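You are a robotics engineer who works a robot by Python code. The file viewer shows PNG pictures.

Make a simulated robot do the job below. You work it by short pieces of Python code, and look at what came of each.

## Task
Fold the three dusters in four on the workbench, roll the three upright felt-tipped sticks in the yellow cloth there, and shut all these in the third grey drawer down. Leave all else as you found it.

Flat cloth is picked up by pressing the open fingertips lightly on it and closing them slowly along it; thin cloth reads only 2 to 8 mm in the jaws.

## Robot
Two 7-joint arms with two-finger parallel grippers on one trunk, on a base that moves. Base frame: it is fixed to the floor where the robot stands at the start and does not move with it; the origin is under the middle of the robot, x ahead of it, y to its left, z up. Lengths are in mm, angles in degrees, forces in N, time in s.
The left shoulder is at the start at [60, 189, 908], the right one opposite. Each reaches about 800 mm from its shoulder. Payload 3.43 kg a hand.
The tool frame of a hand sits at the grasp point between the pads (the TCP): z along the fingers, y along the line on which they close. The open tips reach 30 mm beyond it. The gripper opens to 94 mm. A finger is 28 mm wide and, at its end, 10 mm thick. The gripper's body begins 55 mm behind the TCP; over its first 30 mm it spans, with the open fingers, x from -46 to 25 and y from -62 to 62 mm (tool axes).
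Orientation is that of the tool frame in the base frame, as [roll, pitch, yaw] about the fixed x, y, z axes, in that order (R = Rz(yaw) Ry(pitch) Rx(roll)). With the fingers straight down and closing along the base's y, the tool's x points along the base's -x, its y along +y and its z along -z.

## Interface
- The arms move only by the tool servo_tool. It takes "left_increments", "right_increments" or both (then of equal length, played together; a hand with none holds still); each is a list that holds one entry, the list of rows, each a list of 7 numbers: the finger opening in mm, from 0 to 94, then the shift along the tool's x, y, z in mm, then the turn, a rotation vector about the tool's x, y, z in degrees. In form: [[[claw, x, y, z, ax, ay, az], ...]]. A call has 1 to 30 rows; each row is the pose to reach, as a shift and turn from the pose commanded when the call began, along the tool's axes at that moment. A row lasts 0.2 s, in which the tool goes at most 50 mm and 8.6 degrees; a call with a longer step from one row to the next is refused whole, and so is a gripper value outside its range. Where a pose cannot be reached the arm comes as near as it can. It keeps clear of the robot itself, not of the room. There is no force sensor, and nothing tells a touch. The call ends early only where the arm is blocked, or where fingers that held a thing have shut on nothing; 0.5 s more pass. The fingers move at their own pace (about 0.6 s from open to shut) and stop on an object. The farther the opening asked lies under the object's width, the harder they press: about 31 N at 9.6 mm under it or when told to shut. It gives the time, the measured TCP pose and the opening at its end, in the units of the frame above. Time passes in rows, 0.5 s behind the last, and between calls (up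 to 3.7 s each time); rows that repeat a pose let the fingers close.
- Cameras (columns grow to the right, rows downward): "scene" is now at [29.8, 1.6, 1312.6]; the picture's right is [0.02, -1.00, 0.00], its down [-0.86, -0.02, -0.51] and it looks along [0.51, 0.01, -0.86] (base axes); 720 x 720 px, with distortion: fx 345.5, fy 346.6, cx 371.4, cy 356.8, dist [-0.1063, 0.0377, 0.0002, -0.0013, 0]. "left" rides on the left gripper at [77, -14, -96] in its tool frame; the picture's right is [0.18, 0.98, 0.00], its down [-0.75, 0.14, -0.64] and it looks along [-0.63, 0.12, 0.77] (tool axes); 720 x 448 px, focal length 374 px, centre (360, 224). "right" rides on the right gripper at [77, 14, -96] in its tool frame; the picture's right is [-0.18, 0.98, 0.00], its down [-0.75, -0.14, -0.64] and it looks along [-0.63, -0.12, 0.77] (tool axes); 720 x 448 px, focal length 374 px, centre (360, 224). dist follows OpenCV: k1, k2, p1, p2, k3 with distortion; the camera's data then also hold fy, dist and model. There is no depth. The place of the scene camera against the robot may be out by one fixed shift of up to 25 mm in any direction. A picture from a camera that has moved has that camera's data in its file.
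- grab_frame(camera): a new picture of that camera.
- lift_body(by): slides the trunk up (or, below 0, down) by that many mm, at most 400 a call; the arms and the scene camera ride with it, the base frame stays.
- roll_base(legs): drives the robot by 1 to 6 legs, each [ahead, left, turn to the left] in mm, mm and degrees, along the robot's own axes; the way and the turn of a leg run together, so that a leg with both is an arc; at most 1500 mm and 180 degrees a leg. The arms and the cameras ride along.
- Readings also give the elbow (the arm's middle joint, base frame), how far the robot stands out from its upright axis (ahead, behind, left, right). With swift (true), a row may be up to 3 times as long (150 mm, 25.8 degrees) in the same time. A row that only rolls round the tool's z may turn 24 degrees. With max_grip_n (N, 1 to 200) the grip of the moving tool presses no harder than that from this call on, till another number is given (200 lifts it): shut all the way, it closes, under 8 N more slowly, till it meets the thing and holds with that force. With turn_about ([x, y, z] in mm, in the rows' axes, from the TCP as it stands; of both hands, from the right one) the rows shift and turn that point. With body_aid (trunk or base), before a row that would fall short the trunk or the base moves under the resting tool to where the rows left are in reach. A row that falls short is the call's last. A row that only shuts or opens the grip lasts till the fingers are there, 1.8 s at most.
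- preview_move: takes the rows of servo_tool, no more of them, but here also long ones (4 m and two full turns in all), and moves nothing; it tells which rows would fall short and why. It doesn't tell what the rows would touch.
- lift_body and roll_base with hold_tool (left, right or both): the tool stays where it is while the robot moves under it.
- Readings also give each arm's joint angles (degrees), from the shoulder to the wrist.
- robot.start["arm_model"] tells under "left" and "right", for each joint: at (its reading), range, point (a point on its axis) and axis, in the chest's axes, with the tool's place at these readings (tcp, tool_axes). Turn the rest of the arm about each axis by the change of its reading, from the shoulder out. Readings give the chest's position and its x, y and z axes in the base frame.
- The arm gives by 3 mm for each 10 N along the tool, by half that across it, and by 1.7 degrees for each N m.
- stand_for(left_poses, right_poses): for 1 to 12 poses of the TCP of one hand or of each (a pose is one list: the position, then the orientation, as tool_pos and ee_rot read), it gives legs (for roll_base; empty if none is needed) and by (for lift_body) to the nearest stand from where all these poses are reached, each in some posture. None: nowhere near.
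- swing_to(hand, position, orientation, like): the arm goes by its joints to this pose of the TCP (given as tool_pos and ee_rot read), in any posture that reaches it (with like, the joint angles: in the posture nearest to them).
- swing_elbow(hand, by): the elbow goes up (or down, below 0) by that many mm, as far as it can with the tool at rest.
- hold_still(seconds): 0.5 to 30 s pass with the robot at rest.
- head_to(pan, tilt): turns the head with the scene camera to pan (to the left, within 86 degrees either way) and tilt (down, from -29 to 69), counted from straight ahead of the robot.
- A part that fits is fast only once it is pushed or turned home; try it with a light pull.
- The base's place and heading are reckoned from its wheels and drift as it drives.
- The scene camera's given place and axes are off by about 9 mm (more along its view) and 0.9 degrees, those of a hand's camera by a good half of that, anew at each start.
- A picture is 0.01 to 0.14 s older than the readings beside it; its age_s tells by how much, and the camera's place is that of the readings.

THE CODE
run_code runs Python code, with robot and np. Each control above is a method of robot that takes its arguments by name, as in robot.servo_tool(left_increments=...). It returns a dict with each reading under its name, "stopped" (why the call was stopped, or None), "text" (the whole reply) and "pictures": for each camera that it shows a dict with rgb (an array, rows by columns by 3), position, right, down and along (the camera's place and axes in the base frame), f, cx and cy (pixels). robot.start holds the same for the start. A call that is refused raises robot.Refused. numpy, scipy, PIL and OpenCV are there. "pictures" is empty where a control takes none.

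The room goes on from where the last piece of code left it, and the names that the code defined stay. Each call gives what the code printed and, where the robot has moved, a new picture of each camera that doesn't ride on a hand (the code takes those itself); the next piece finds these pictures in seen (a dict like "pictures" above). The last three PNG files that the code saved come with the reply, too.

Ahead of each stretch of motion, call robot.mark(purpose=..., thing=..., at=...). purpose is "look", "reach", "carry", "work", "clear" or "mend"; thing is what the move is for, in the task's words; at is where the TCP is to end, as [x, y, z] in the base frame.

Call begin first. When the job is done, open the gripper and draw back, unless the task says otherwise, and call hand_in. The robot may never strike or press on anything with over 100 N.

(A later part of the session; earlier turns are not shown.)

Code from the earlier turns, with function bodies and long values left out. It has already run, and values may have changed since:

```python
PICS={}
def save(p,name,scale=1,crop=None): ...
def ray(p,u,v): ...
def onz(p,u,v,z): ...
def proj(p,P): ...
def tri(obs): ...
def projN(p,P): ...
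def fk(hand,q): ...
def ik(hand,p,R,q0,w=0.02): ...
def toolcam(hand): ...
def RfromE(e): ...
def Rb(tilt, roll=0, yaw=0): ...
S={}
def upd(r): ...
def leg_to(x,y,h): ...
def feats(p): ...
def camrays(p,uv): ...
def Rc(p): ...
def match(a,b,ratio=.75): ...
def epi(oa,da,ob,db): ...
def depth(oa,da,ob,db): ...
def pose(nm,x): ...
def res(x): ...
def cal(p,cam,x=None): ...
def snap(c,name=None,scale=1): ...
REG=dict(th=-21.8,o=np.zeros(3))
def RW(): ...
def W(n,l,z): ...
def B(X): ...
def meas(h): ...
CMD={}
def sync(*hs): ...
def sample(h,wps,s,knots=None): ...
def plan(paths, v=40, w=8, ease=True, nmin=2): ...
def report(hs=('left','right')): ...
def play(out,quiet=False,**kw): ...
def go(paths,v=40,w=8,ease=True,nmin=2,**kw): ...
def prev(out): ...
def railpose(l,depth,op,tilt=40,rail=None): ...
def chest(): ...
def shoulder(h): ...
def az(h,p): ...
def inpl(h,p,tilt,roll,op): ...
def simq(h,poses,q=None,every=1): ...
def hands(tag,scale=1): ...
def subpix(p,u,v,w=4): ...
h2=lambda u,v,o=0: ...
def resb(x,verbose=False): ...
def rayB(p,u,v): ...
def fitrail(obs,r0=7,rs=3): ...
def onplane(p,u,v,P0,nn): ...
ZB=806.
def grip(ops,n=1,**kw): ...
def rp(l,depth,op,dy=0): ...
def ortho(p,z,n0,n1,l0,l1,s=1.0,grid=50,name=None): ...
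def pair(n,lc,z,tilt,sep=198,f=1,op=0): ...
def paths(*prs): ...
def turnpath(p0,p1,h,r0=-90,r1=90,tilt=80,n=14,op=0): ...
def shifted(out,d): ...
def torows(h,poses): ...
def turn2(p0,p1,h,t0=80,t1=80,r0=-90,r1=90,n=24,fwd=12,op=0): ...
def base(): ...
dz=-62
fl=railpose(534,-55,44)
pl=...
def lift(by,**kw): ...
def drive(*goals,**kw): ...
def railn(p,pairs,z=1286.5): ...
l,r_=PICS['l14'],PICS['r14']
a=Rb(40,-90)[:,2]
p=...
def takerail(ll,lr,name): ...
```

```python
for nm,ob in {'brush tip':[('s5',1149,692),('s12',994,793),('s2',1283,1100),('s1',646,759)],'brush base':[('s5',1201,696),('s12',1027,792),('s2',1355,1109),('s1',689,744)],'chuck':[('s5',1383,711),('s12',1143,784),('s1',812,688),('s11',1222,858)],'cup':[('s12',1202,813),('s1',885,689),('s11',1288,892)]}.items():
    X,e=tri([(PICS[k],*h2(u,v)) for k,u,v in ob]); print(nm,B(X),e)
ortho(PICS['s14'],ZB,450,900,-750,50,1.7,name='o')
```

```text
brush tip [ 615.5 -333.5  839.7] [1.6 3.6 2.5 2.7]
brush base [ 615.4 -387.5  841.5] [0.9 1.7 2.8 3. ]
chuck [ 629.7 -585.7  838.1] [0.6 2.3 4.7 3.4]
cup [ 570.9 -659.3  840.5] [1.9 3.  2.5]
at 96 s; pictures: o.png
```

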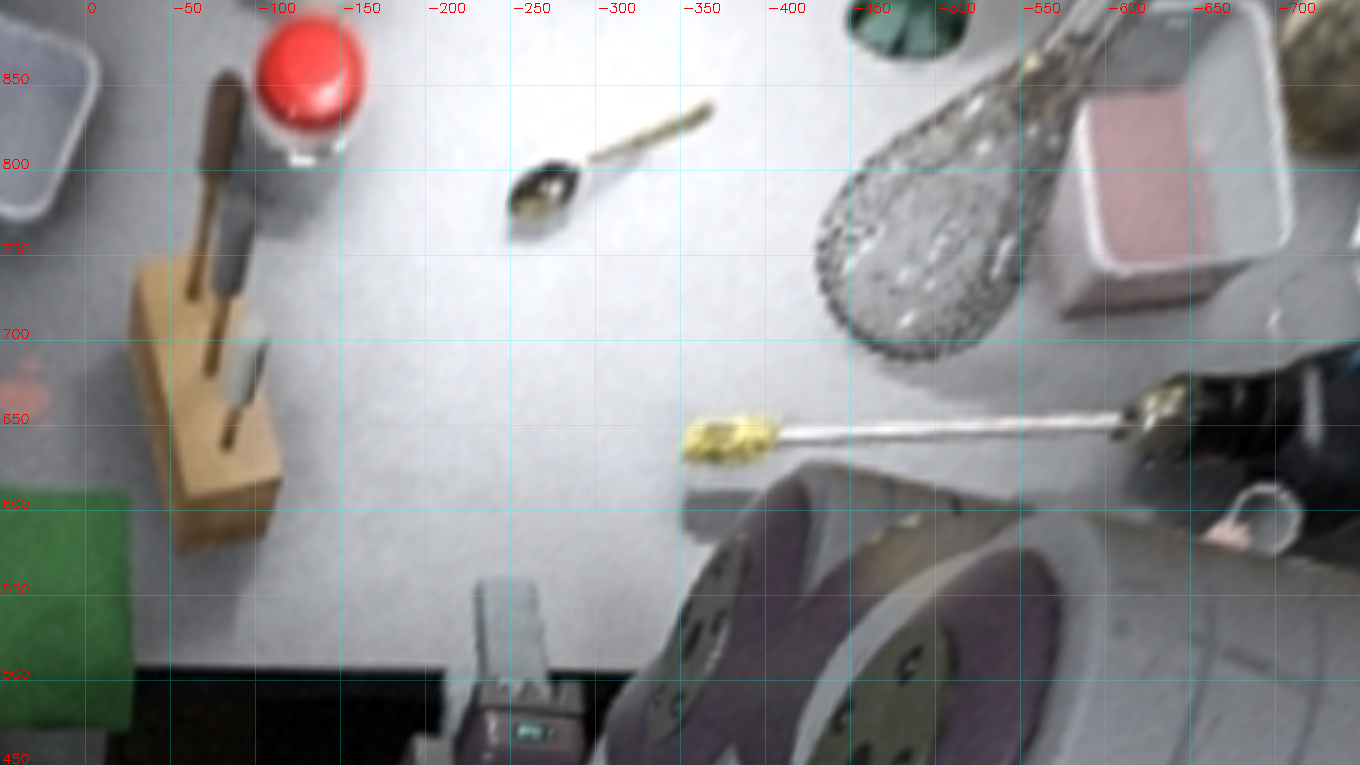

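```python
def bright(im,g=0.45): return (255*(im/255.)**g).astype('u1')
a=ortho(PICS['s1'],0,-600,1000,-1600,100,.5,grid=200);b=ortho(PICS['s0'],0,-600,1000,-1600,100,.5,grid=200)
save(np.hstack([bright(a),bright(b)]),'o')
```

```text
at 96 s; pictures: o.png
```

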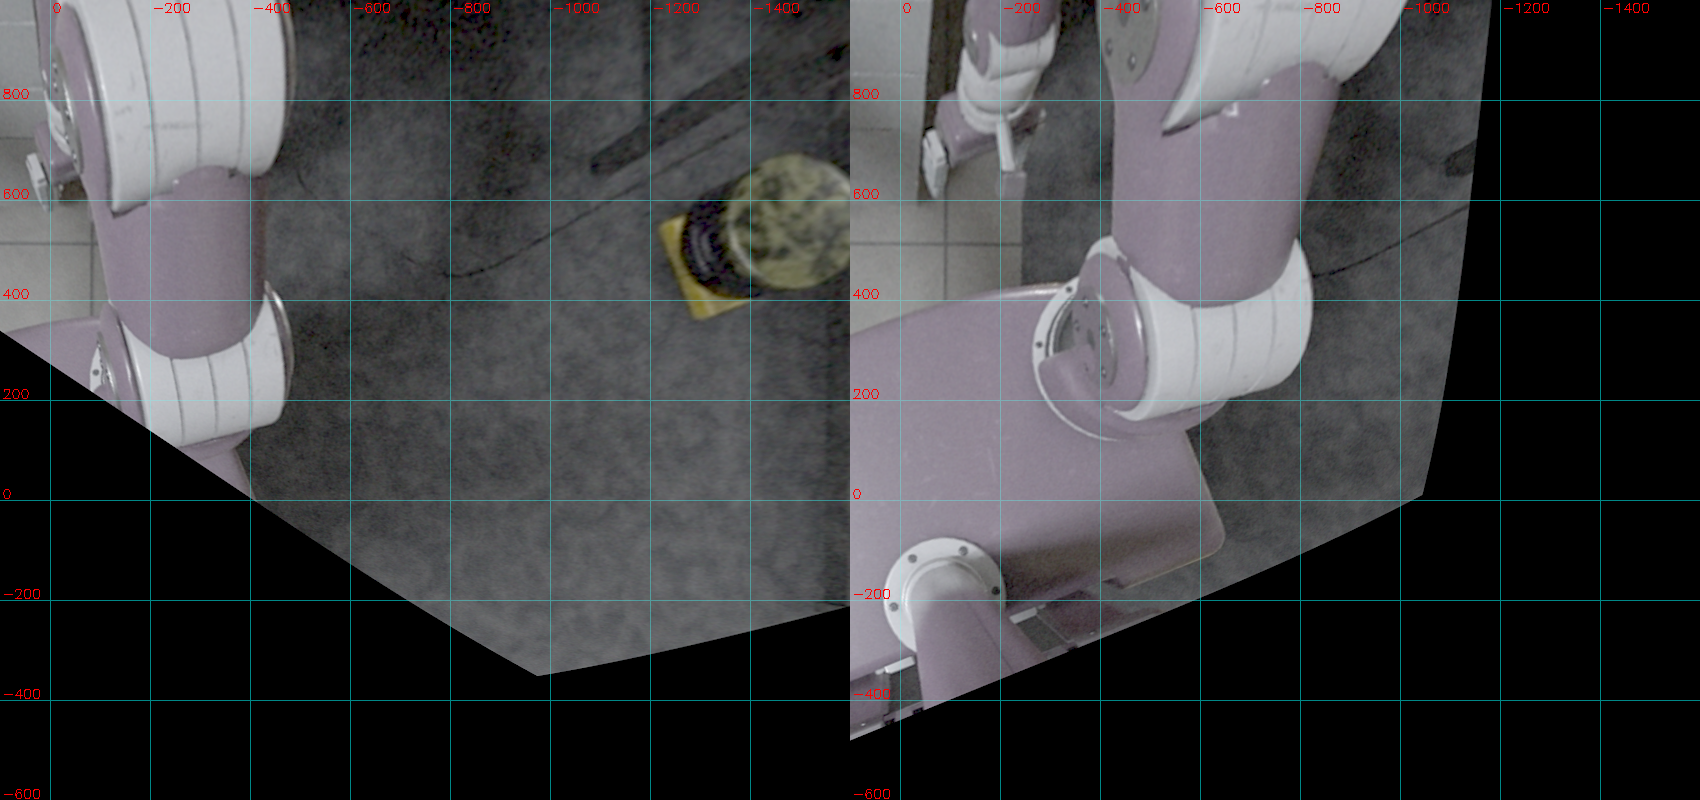

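```python
robot.mark(purpose='carry',thing='the orange duster',at=W(600,-308,1327).tolist())
drive((45,380,0),(-30,-422,0)); report()
hands('16',2); p=snap('scene','s20',2)
a=ortho(PICS['s14'],ZB,450,1000,-750,150,1.2);b=ortho(p,ZB,450,1000,-750,150,1.2); save(np.vstack([a,b]),'o')
```

```text
drive None [] [ -28.4 -424.5    0.1]
left [ 591.2 -309.3 1328.1] err(tool) [0. 0. 0.] rot [0. 0. 0.] open 6.8 q [-9.9, 19.4, 12.3, 68.5, -9.7, 40.6, 105.0]
right [ 592.6 -507.1 1328.4] err(tool) [0. 0. 0.] rot [0. 0. 0.] open 6.8 q [-13.5, 21.8, 9.6, 68.5, -12.9, 41.4, -69.8]
at 103 s; pictures: scene, hands.png, s20.png, o.png
```

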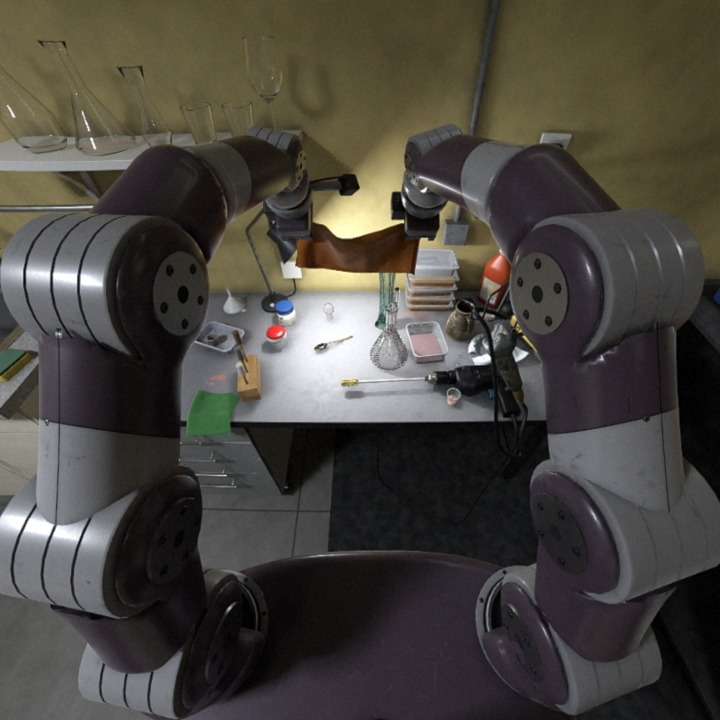

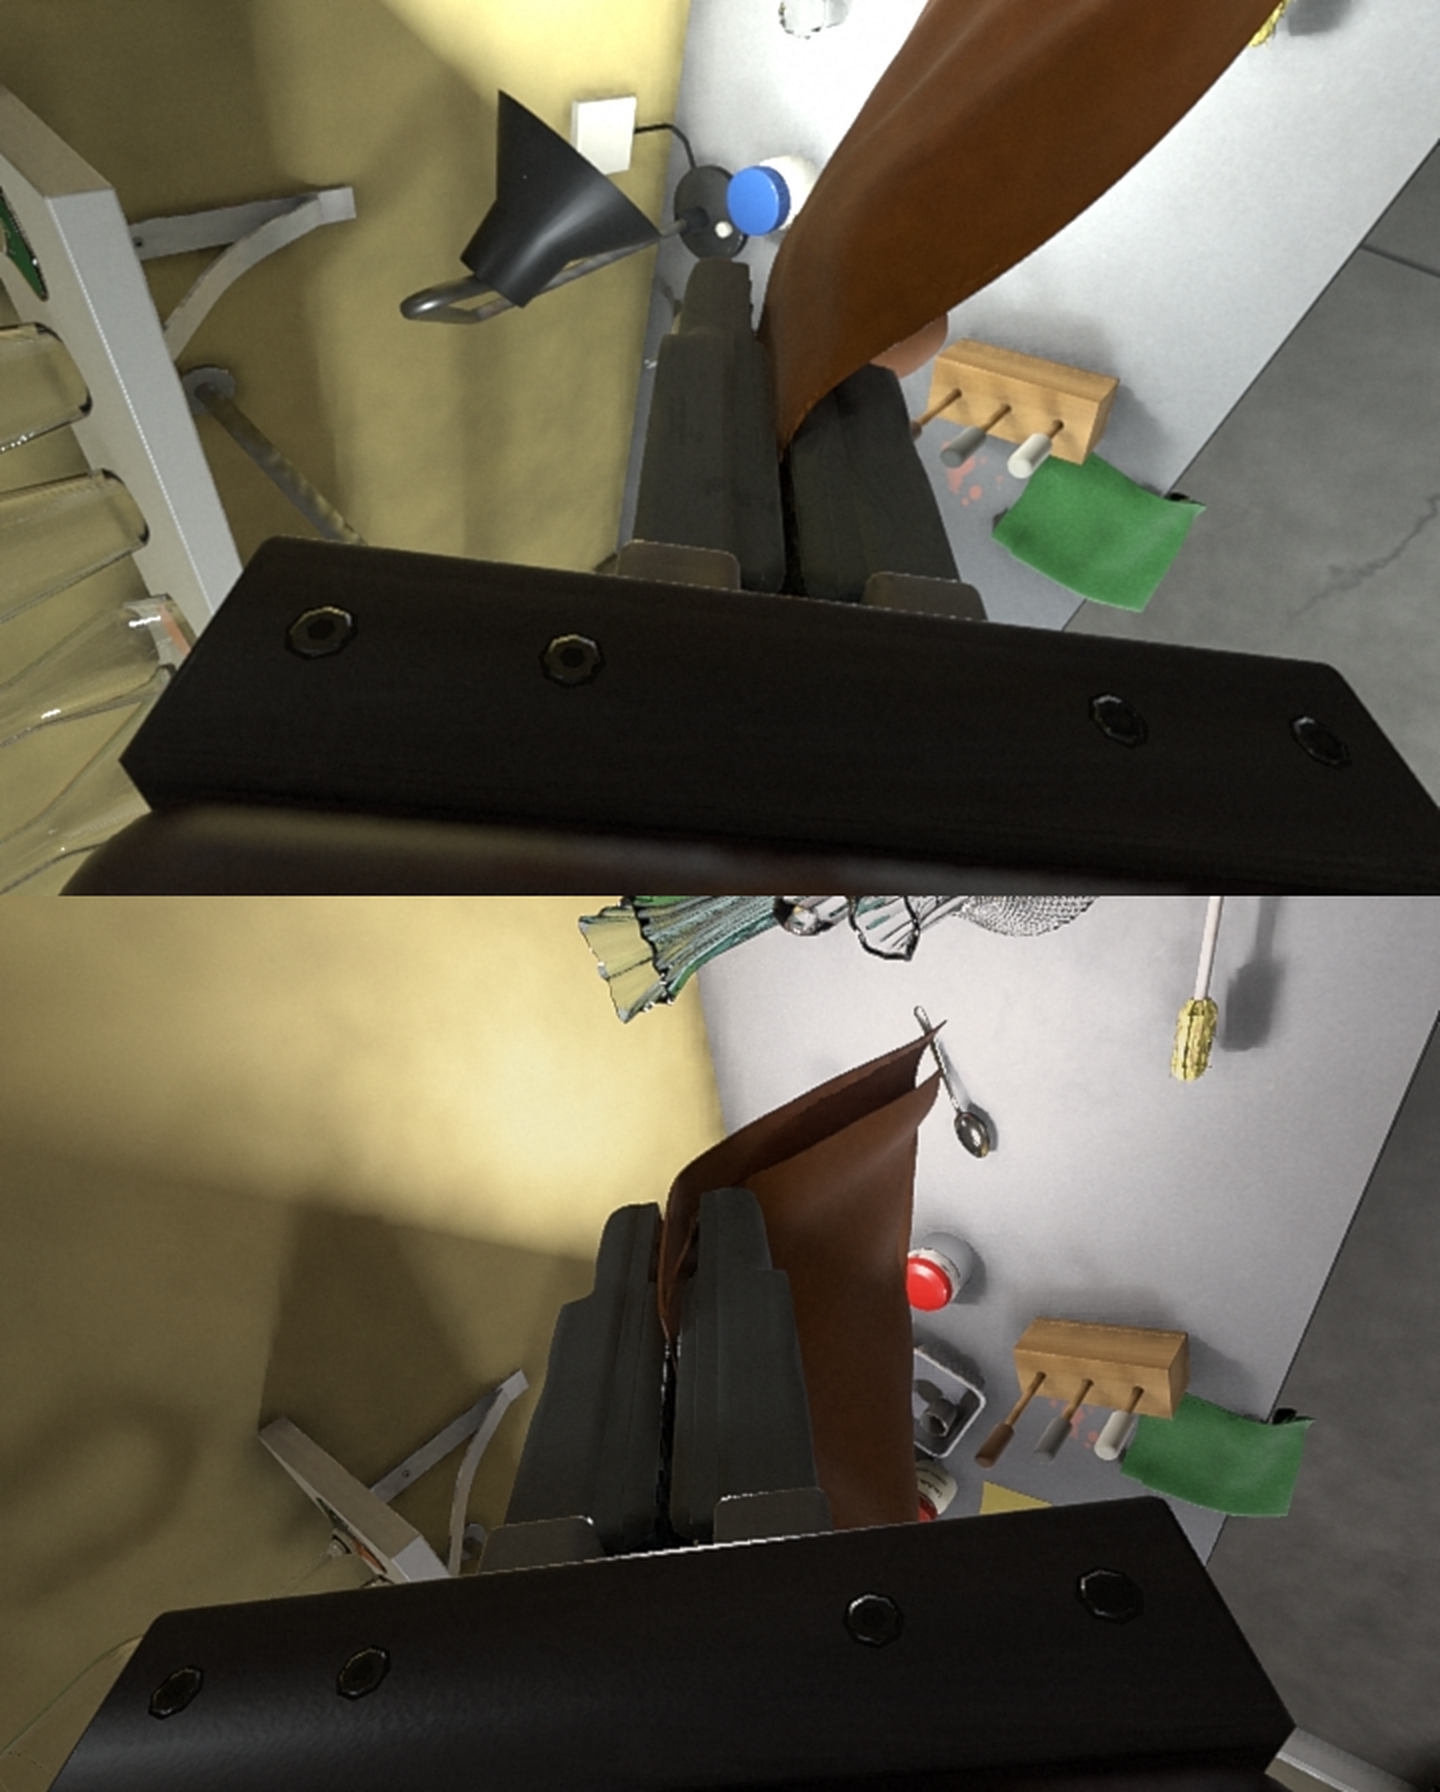

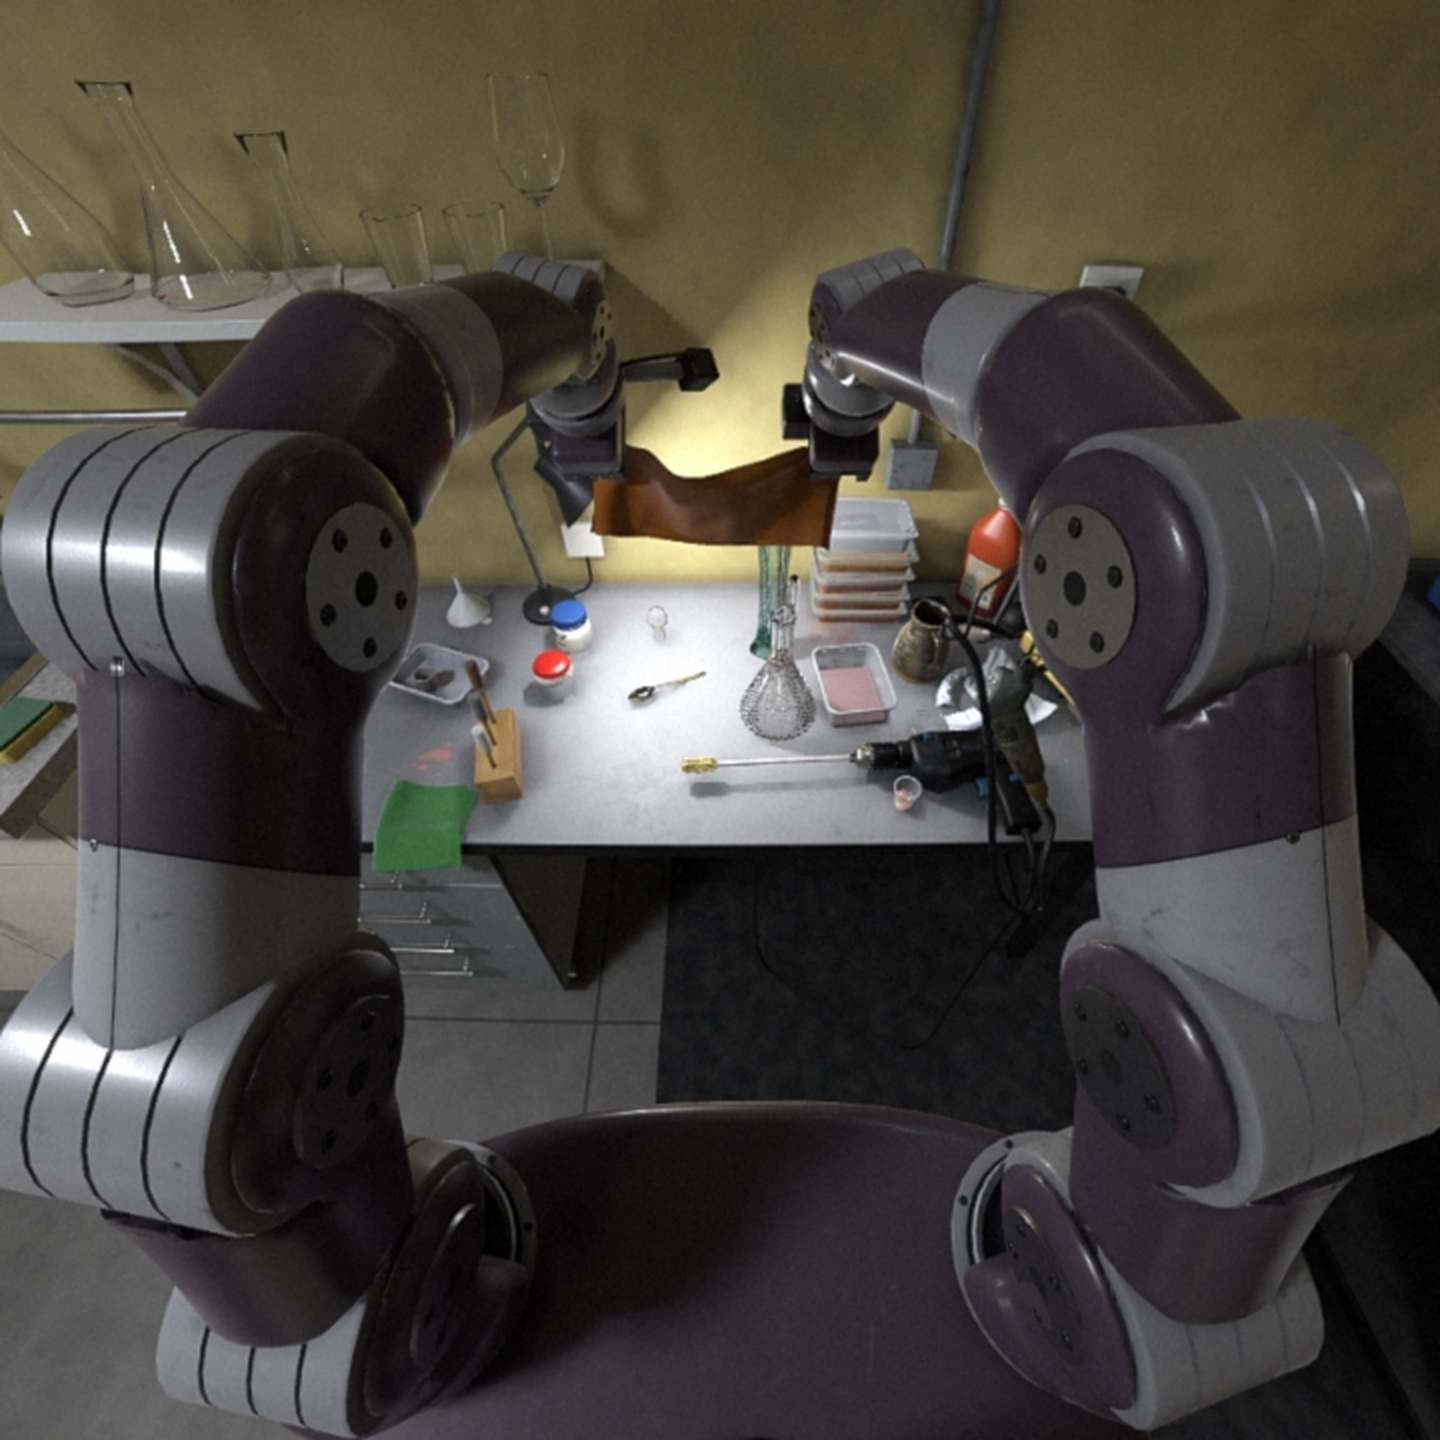

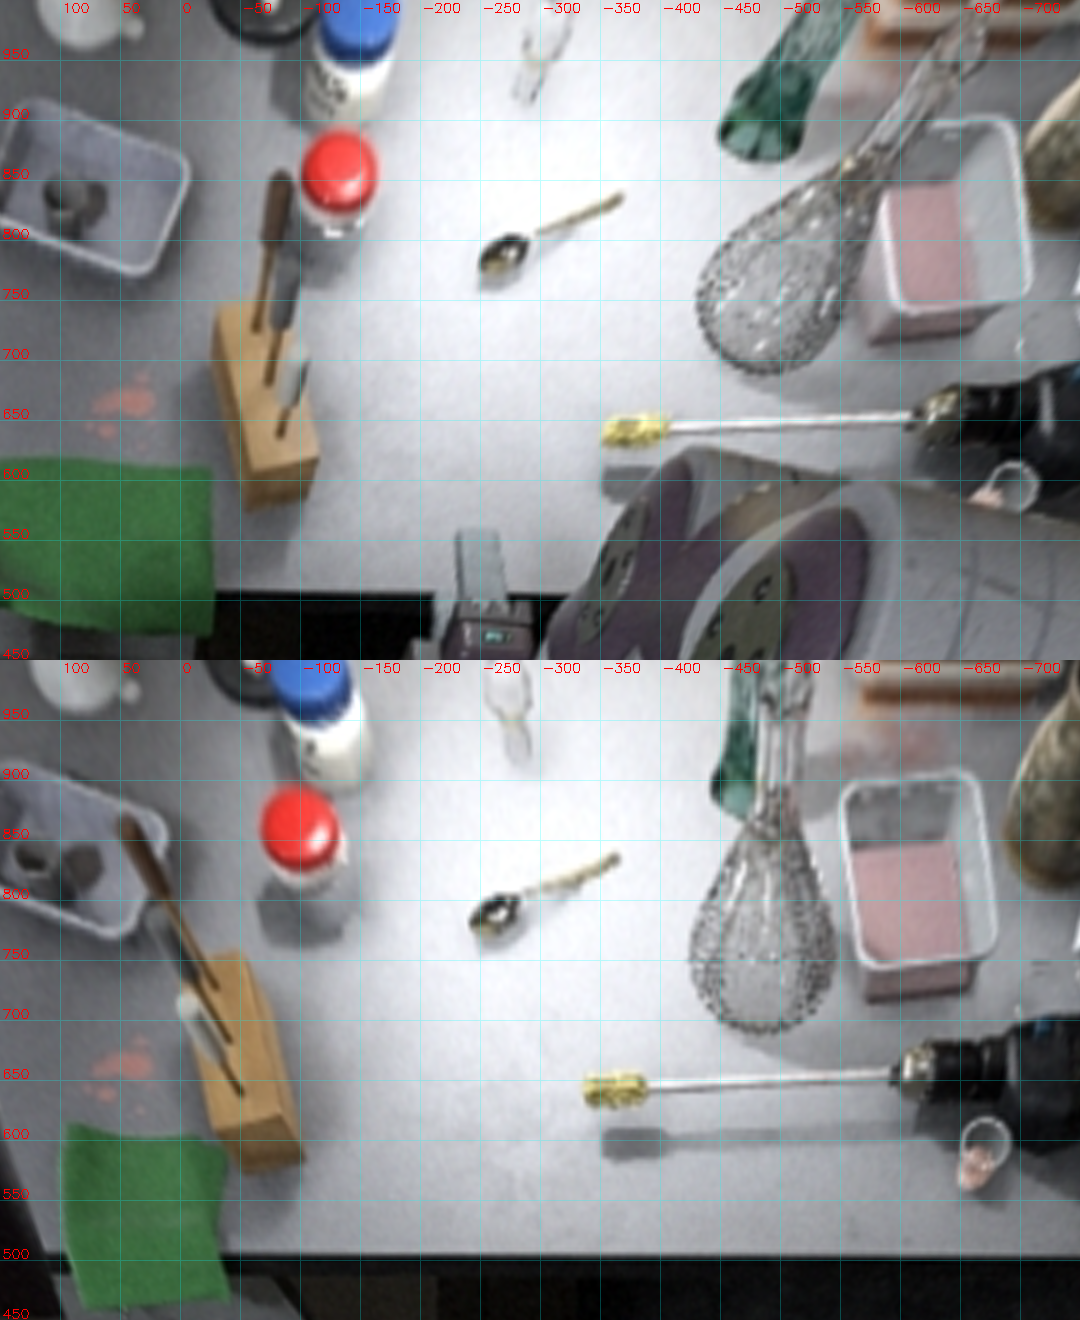

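```python
for nm,ob in {'cable top':[('s20',945,625),('s12',1340,680),('s1',928,432)],'loop':[('s20',1015,925),('s12',1335,925),('s1',1058,740)],'tool bottom':[('s20',1040,805),('s12',1352,828),('s1',1005,622)],
  'brush':[('s20',698,766),('s12',1010,793),('r16',1194,1040-896)],'decanter top':[('s20',785,612),('s12',1100,650)]}.items():
    X,e=tri([(PICS[k],*h2(u,v)) for k,u,v in ob]); print(nm,B(X),e)
lc=-382
pl=plan(paths(pair(520,-405,1310,42,194,.8),pair(475,-400,1220,45,192,1),pair(470,-392,1100,52,192,1),pair(510,-385,990,66,194,.7),pair(558,lc,930,78,199,0)),v=42)
for h in pl: simq(h,pl[h],every=2)
prev(pl)
```

```text
cable top [ 534.1 -632.8 1175.4] [2.  4.3 3.5]
loop [ 376.6 -769.3  833.9] [8.8 8.4 4.5]
tool bottom [ 491.7 -797.   926.4] [ 8.3  8.5 16.7]
brush [ 619.8 -364.4  833.2] [1.5 1.3 1.3]
decanter top [ 748.8 -487.8 1012.9] [0.6 0.6]
left 0 [ 573. -309. 1327.] [-10  15  14  73  -9  38 103] 0.0
left 2 [ 512. -308. 1303.] [-9  0 21 92 -3 25 95] 0.0
left 4 [ 476. -304. 1227.] [ -9  -6  31 105  -2   5  93] 0.0
left 6 [ 471. -299. 1147.] [ -8  -2  41 109   0 -18  90] 0.0
left 8 [ 475. -294. 1068.] [ -8   9  53 104   1 -41  89] 0.0
left 10 [ 508. -288.  993.] [ -7  29  59  86   3 -60  90] 0.0
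left 12 [ 548. -284.  940.] [ -8  50  56  67   7 -70  89] 0.0
left 13 [ 558. -282.  930.] [ -8  55  55  63   8 -71  89] 0.0
right 0 [ 574. -506. 1327.] [-14  18  11  74 -12  38 -72] 0.0
right 2 [ 512. -501. 1303.] [-14   3  18  92  -5  25 -83] 0.0
right 4 [ 476. -496. 1227.] [-15  -2  27 106  -3   5 -87] 0.0
right 6 [ 471. -491. 1147.] [-15   2  37 109   0 -18 -90] 0.0
right 8 [ 475. -486. 1068.] [-17  13  48 104   3 -41 -91] 0.0
right 10 [ 508. -482.  993.] [-18  33  53  87   8 -59 -91] 0.0
right 12 [ 548. -482.  940.] [-21  54  50  68  20 -68 -93] 0.0
right 13 [ 558. -482.  930.] [-22  60  48  63  23 -69 -94] 0.0
every row is in reach
at 103 s; pictures: scene
```

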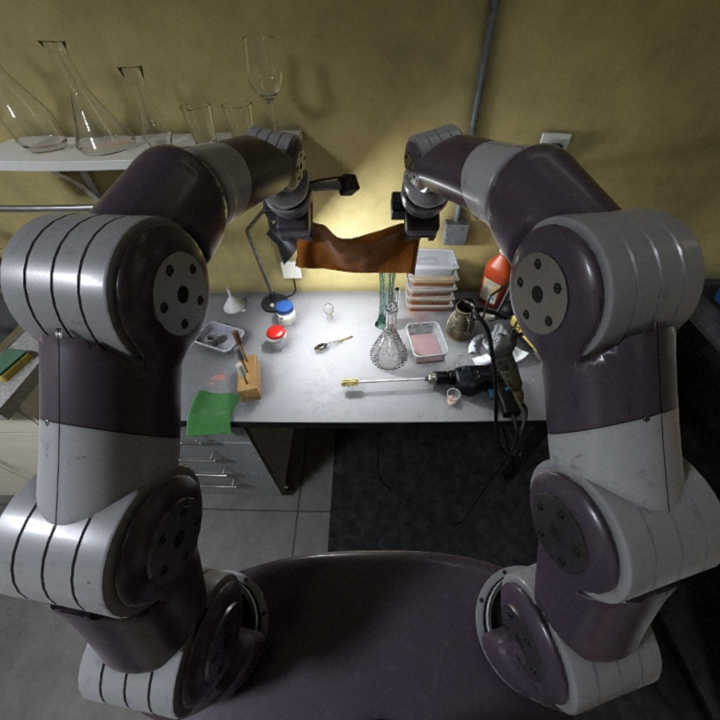

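```python
lc=-367
pl=plan(paths(pair(520,-398,1310,42,194,.8),pair(475,-385,1220,45,192,1),pair(470,-374,1100,52,192,1),pair(510,-369,990,66,194,.7),pair(562,lc,925,78,200,0)),v=42)
robot.mark(purpose='carry',thing='the orange duster',at=W(562,lc+100,925).tolist())
play(pl)
hands('17',2); p=snap('scene','s21'); save(p,'c',5,(280,330,480,480))
```

```text
rows 15 t 106.7
left [ 562.8 -267.3  923.2] err(tool) [0.3 1.6 1.2] rot [-0.2 -0.2  0.1] open 6.8 q [-5.6, 57.6, 51.9, 64.1, 5.7, -71.6, 89.3]
right [ 563.4 -467.4  923.5] err(tool) [0.4 1.2 1.7] rot [ 0.1 -0.1  0.1] open 6.8 q [-23.4, 62.7, 43.9, 63.4, 24.9, -69.1, -94.2]
at 107 s; pictures: scene, hands.png, s21.png, c.png
```

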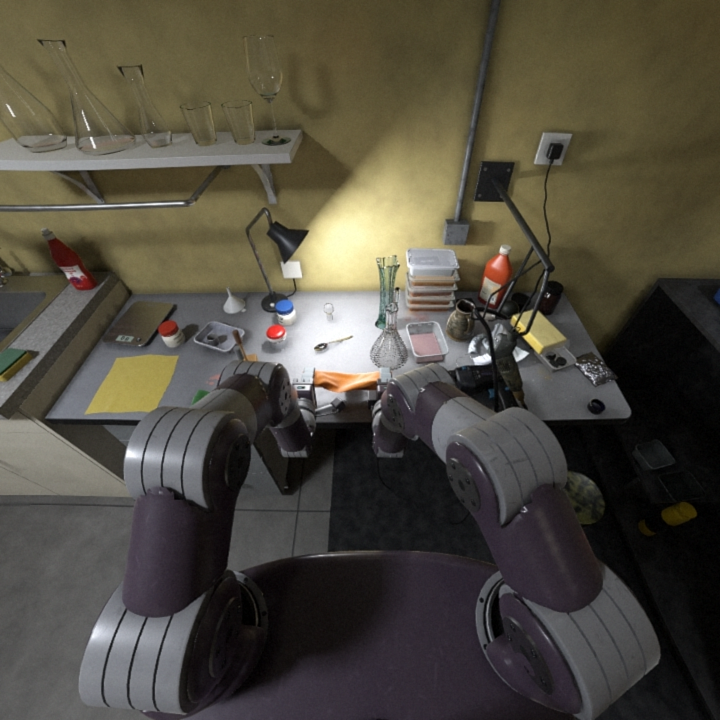

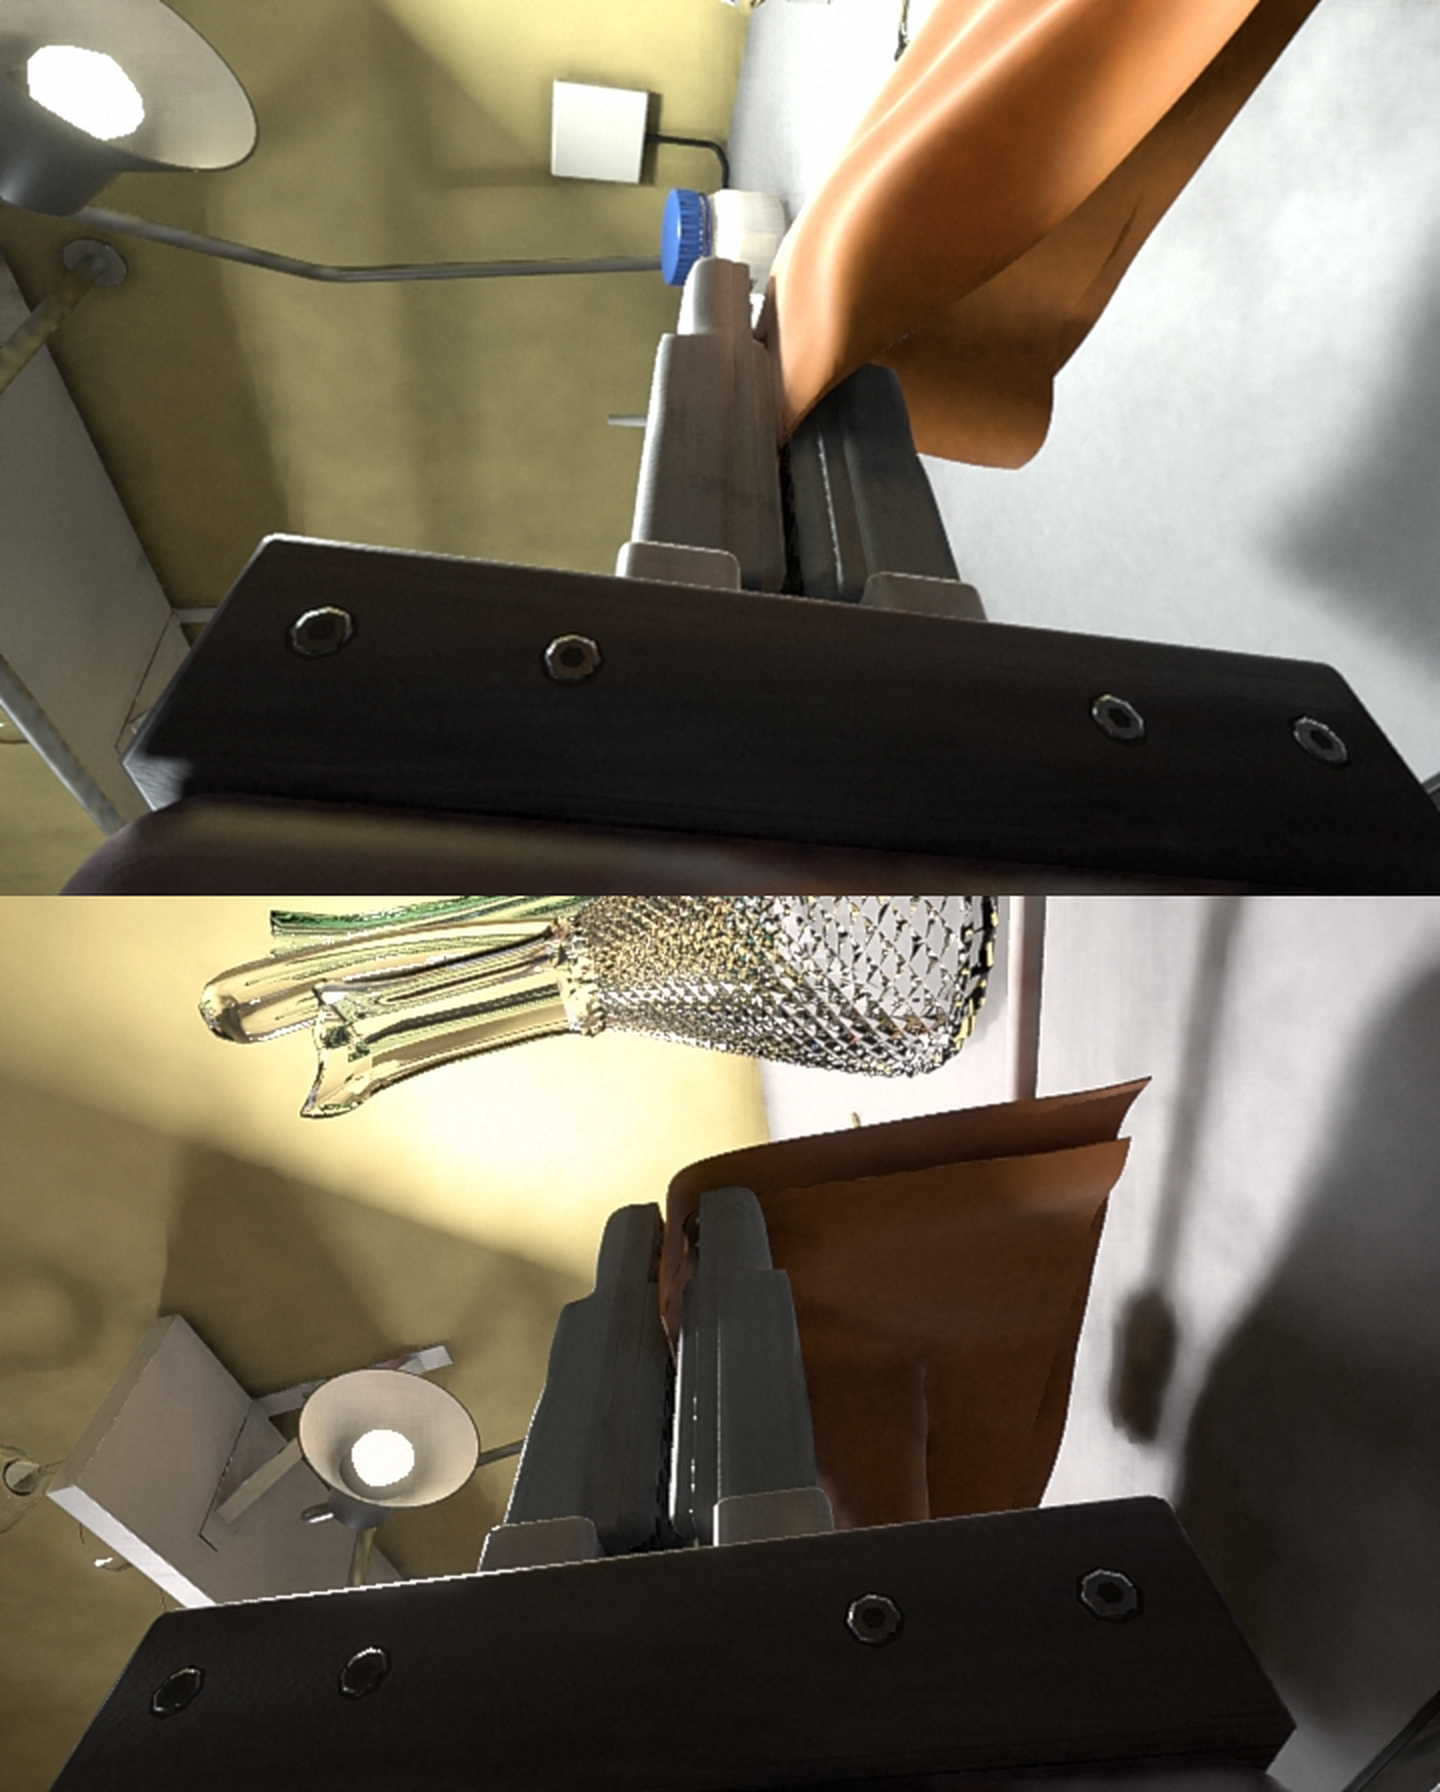

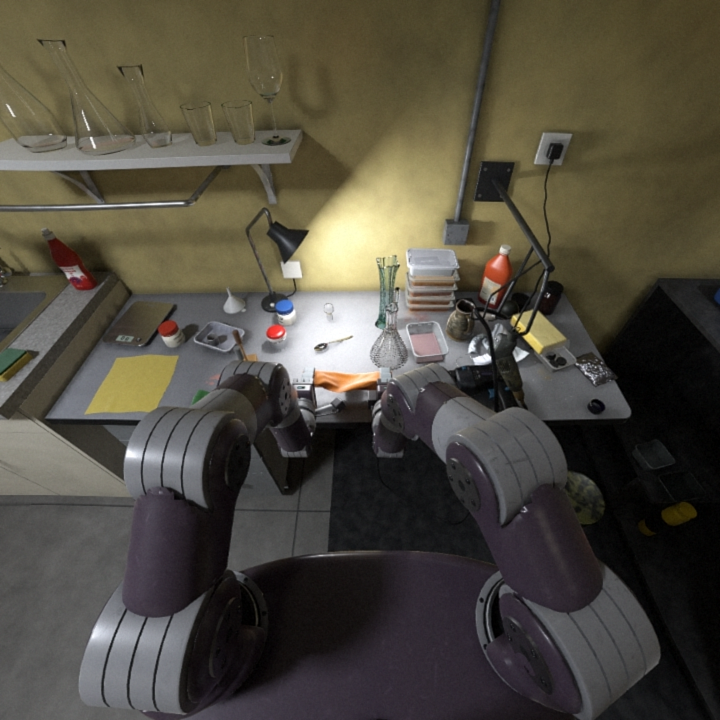

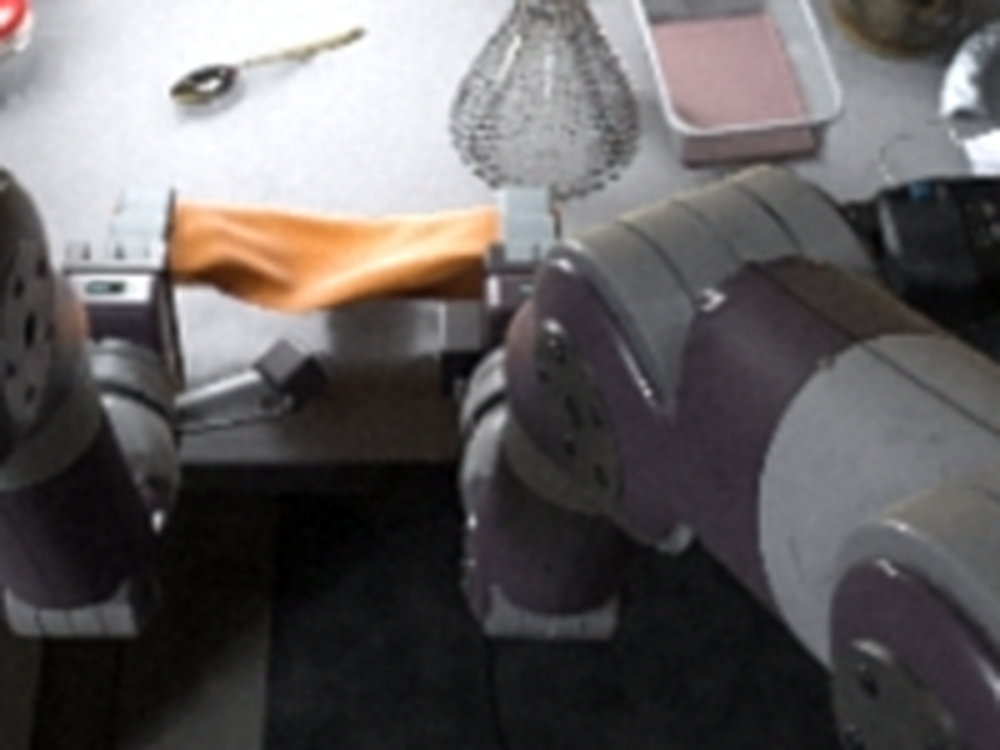

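```python
pl=plan(paths(pair(556,lc,902,78,207,0),pair(522,lc,862,79,208,0),pair(492,lc,834,80,208,0),pair(503,lc,831,80,208,0)),v=12)
robot.mark(purpose='carry',thing='the orange duster',at=W(503,lc+104,831).tolist())
play(pl)
hands('18',2); p=snap('scene','s22'); ortho(p,ZB+5,440,680,-540,-200,3,grid=20,name='o')
```

```text
rows 13 t 110.5
left [ 503.9 -262.7  829.5] err(tool) [-0.3  1.3  1.1] rot [-0.1 -0.2 -0.1] open 6.8 q [-5.9, 77.6, 52.7, 52.2, 5.7, -82.5, 90.3]
right [ 504.4 -471.2  829. ] err(tool) [0.2 1.7 1.8] rot [ 0.   0.  -0.1] open 6.4 q [-27.3, 81.8, 44.1, 52.3, 27.8, -78.5, -90.9]
at 112 s; pictures: scene, hands.png, s22.png, o.png
```

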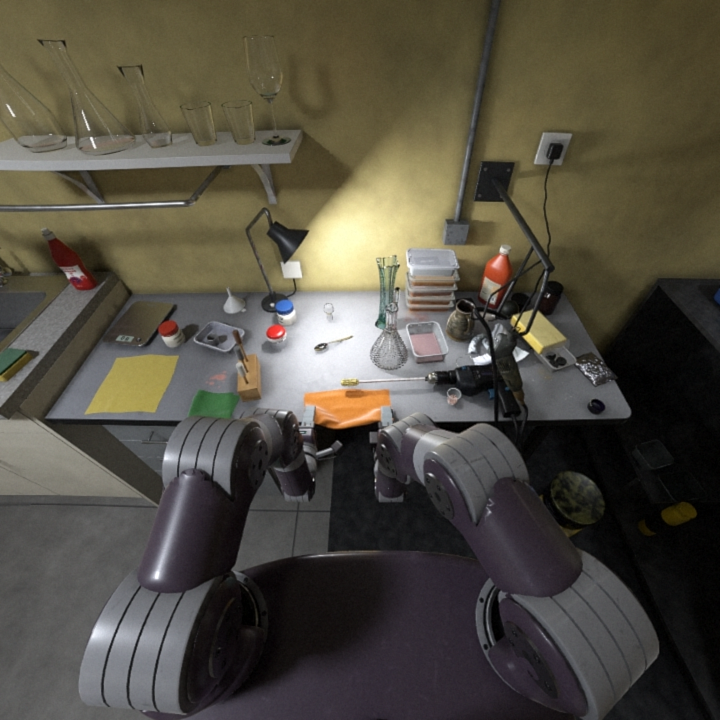

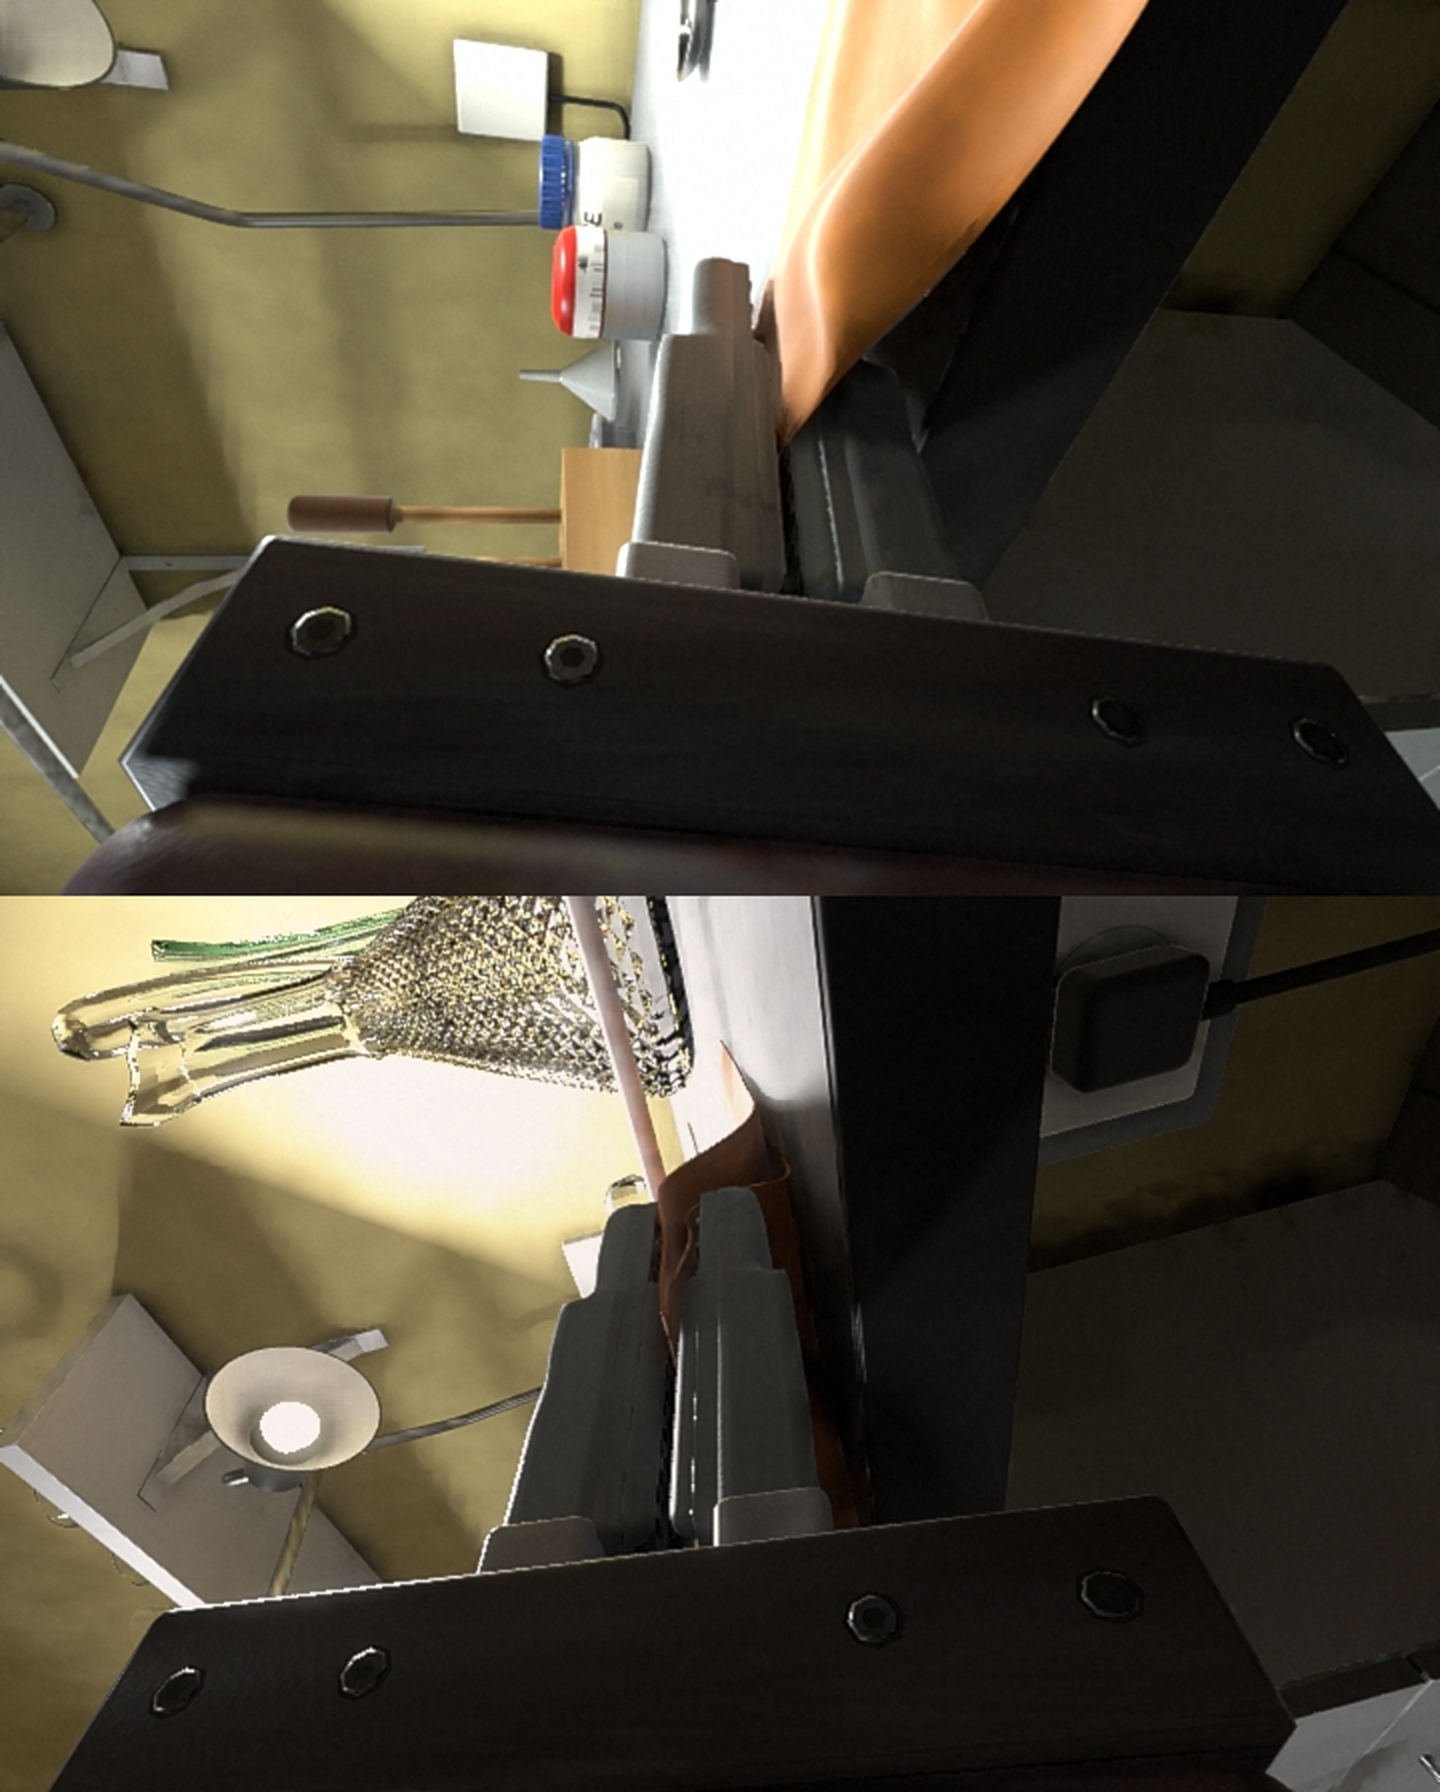

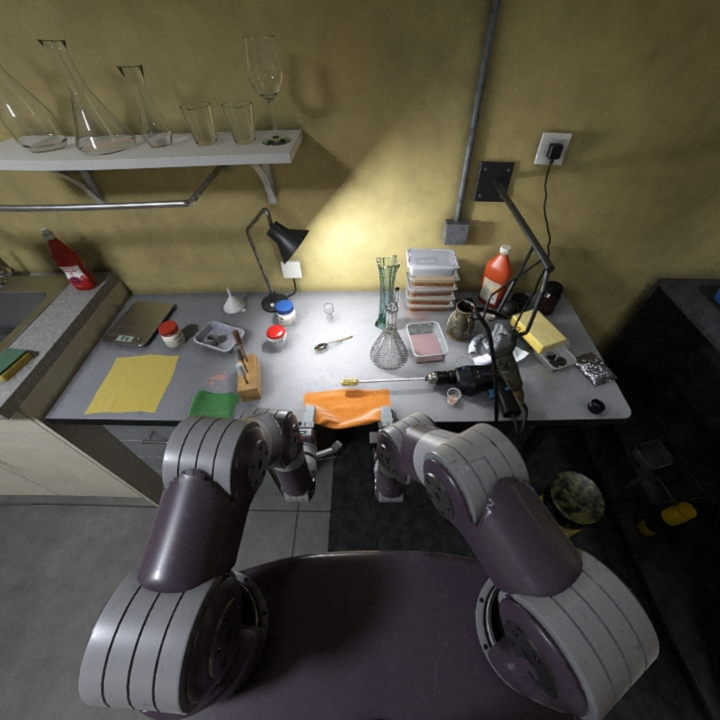

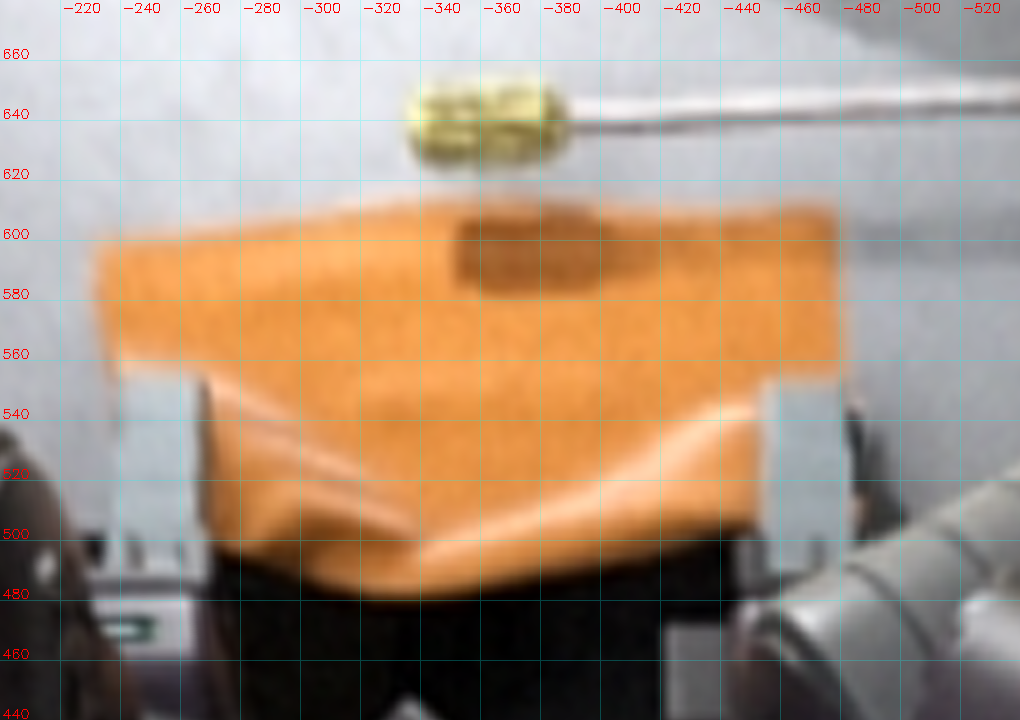

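```python
def chain(h,first,wps,**kw):
    CM=CMD[h]; CMD[h]=list(first[-1]); o=plan({h:wps},**kw)[h]; CMD[h]=CM; return first+o
def release_right(n,l,up):
    R=Rb(80,-90); a=np.array([n,l,833.])
    o=chain('right',[(a,R,18)]*2,[([n,l-42,833],R,18)],v=16,ease=False)
    return chain('right',o,up,v=42)
def pageturn(p0,l1,h,n1=501):
    tp=turn2(p0,[n1,l1,838],h,t1=79)[:17]
    return chain('left',tp,[([n1+37,l1+11,878],Rb(80,62),0),([n1+29,l1+1,856],Rb(80,80),0),([n1,l1,838],Rb(79,90),0)],v=15,ease=False)
rr=release_right(501,-471,[([455,-535,900],Rb(72,-90,4),30),inpl('right',[410,-555,1090],52,-90,44)])
pt=pageturn([503,-263,831],-443,62,n1=503)
prev({'right':rr})
prev({'left':pt,'right':[rr[-1]]*len(pt)})
```

```text
every row is in reach
every row is in reach
at 112 s; pictures: scene
```

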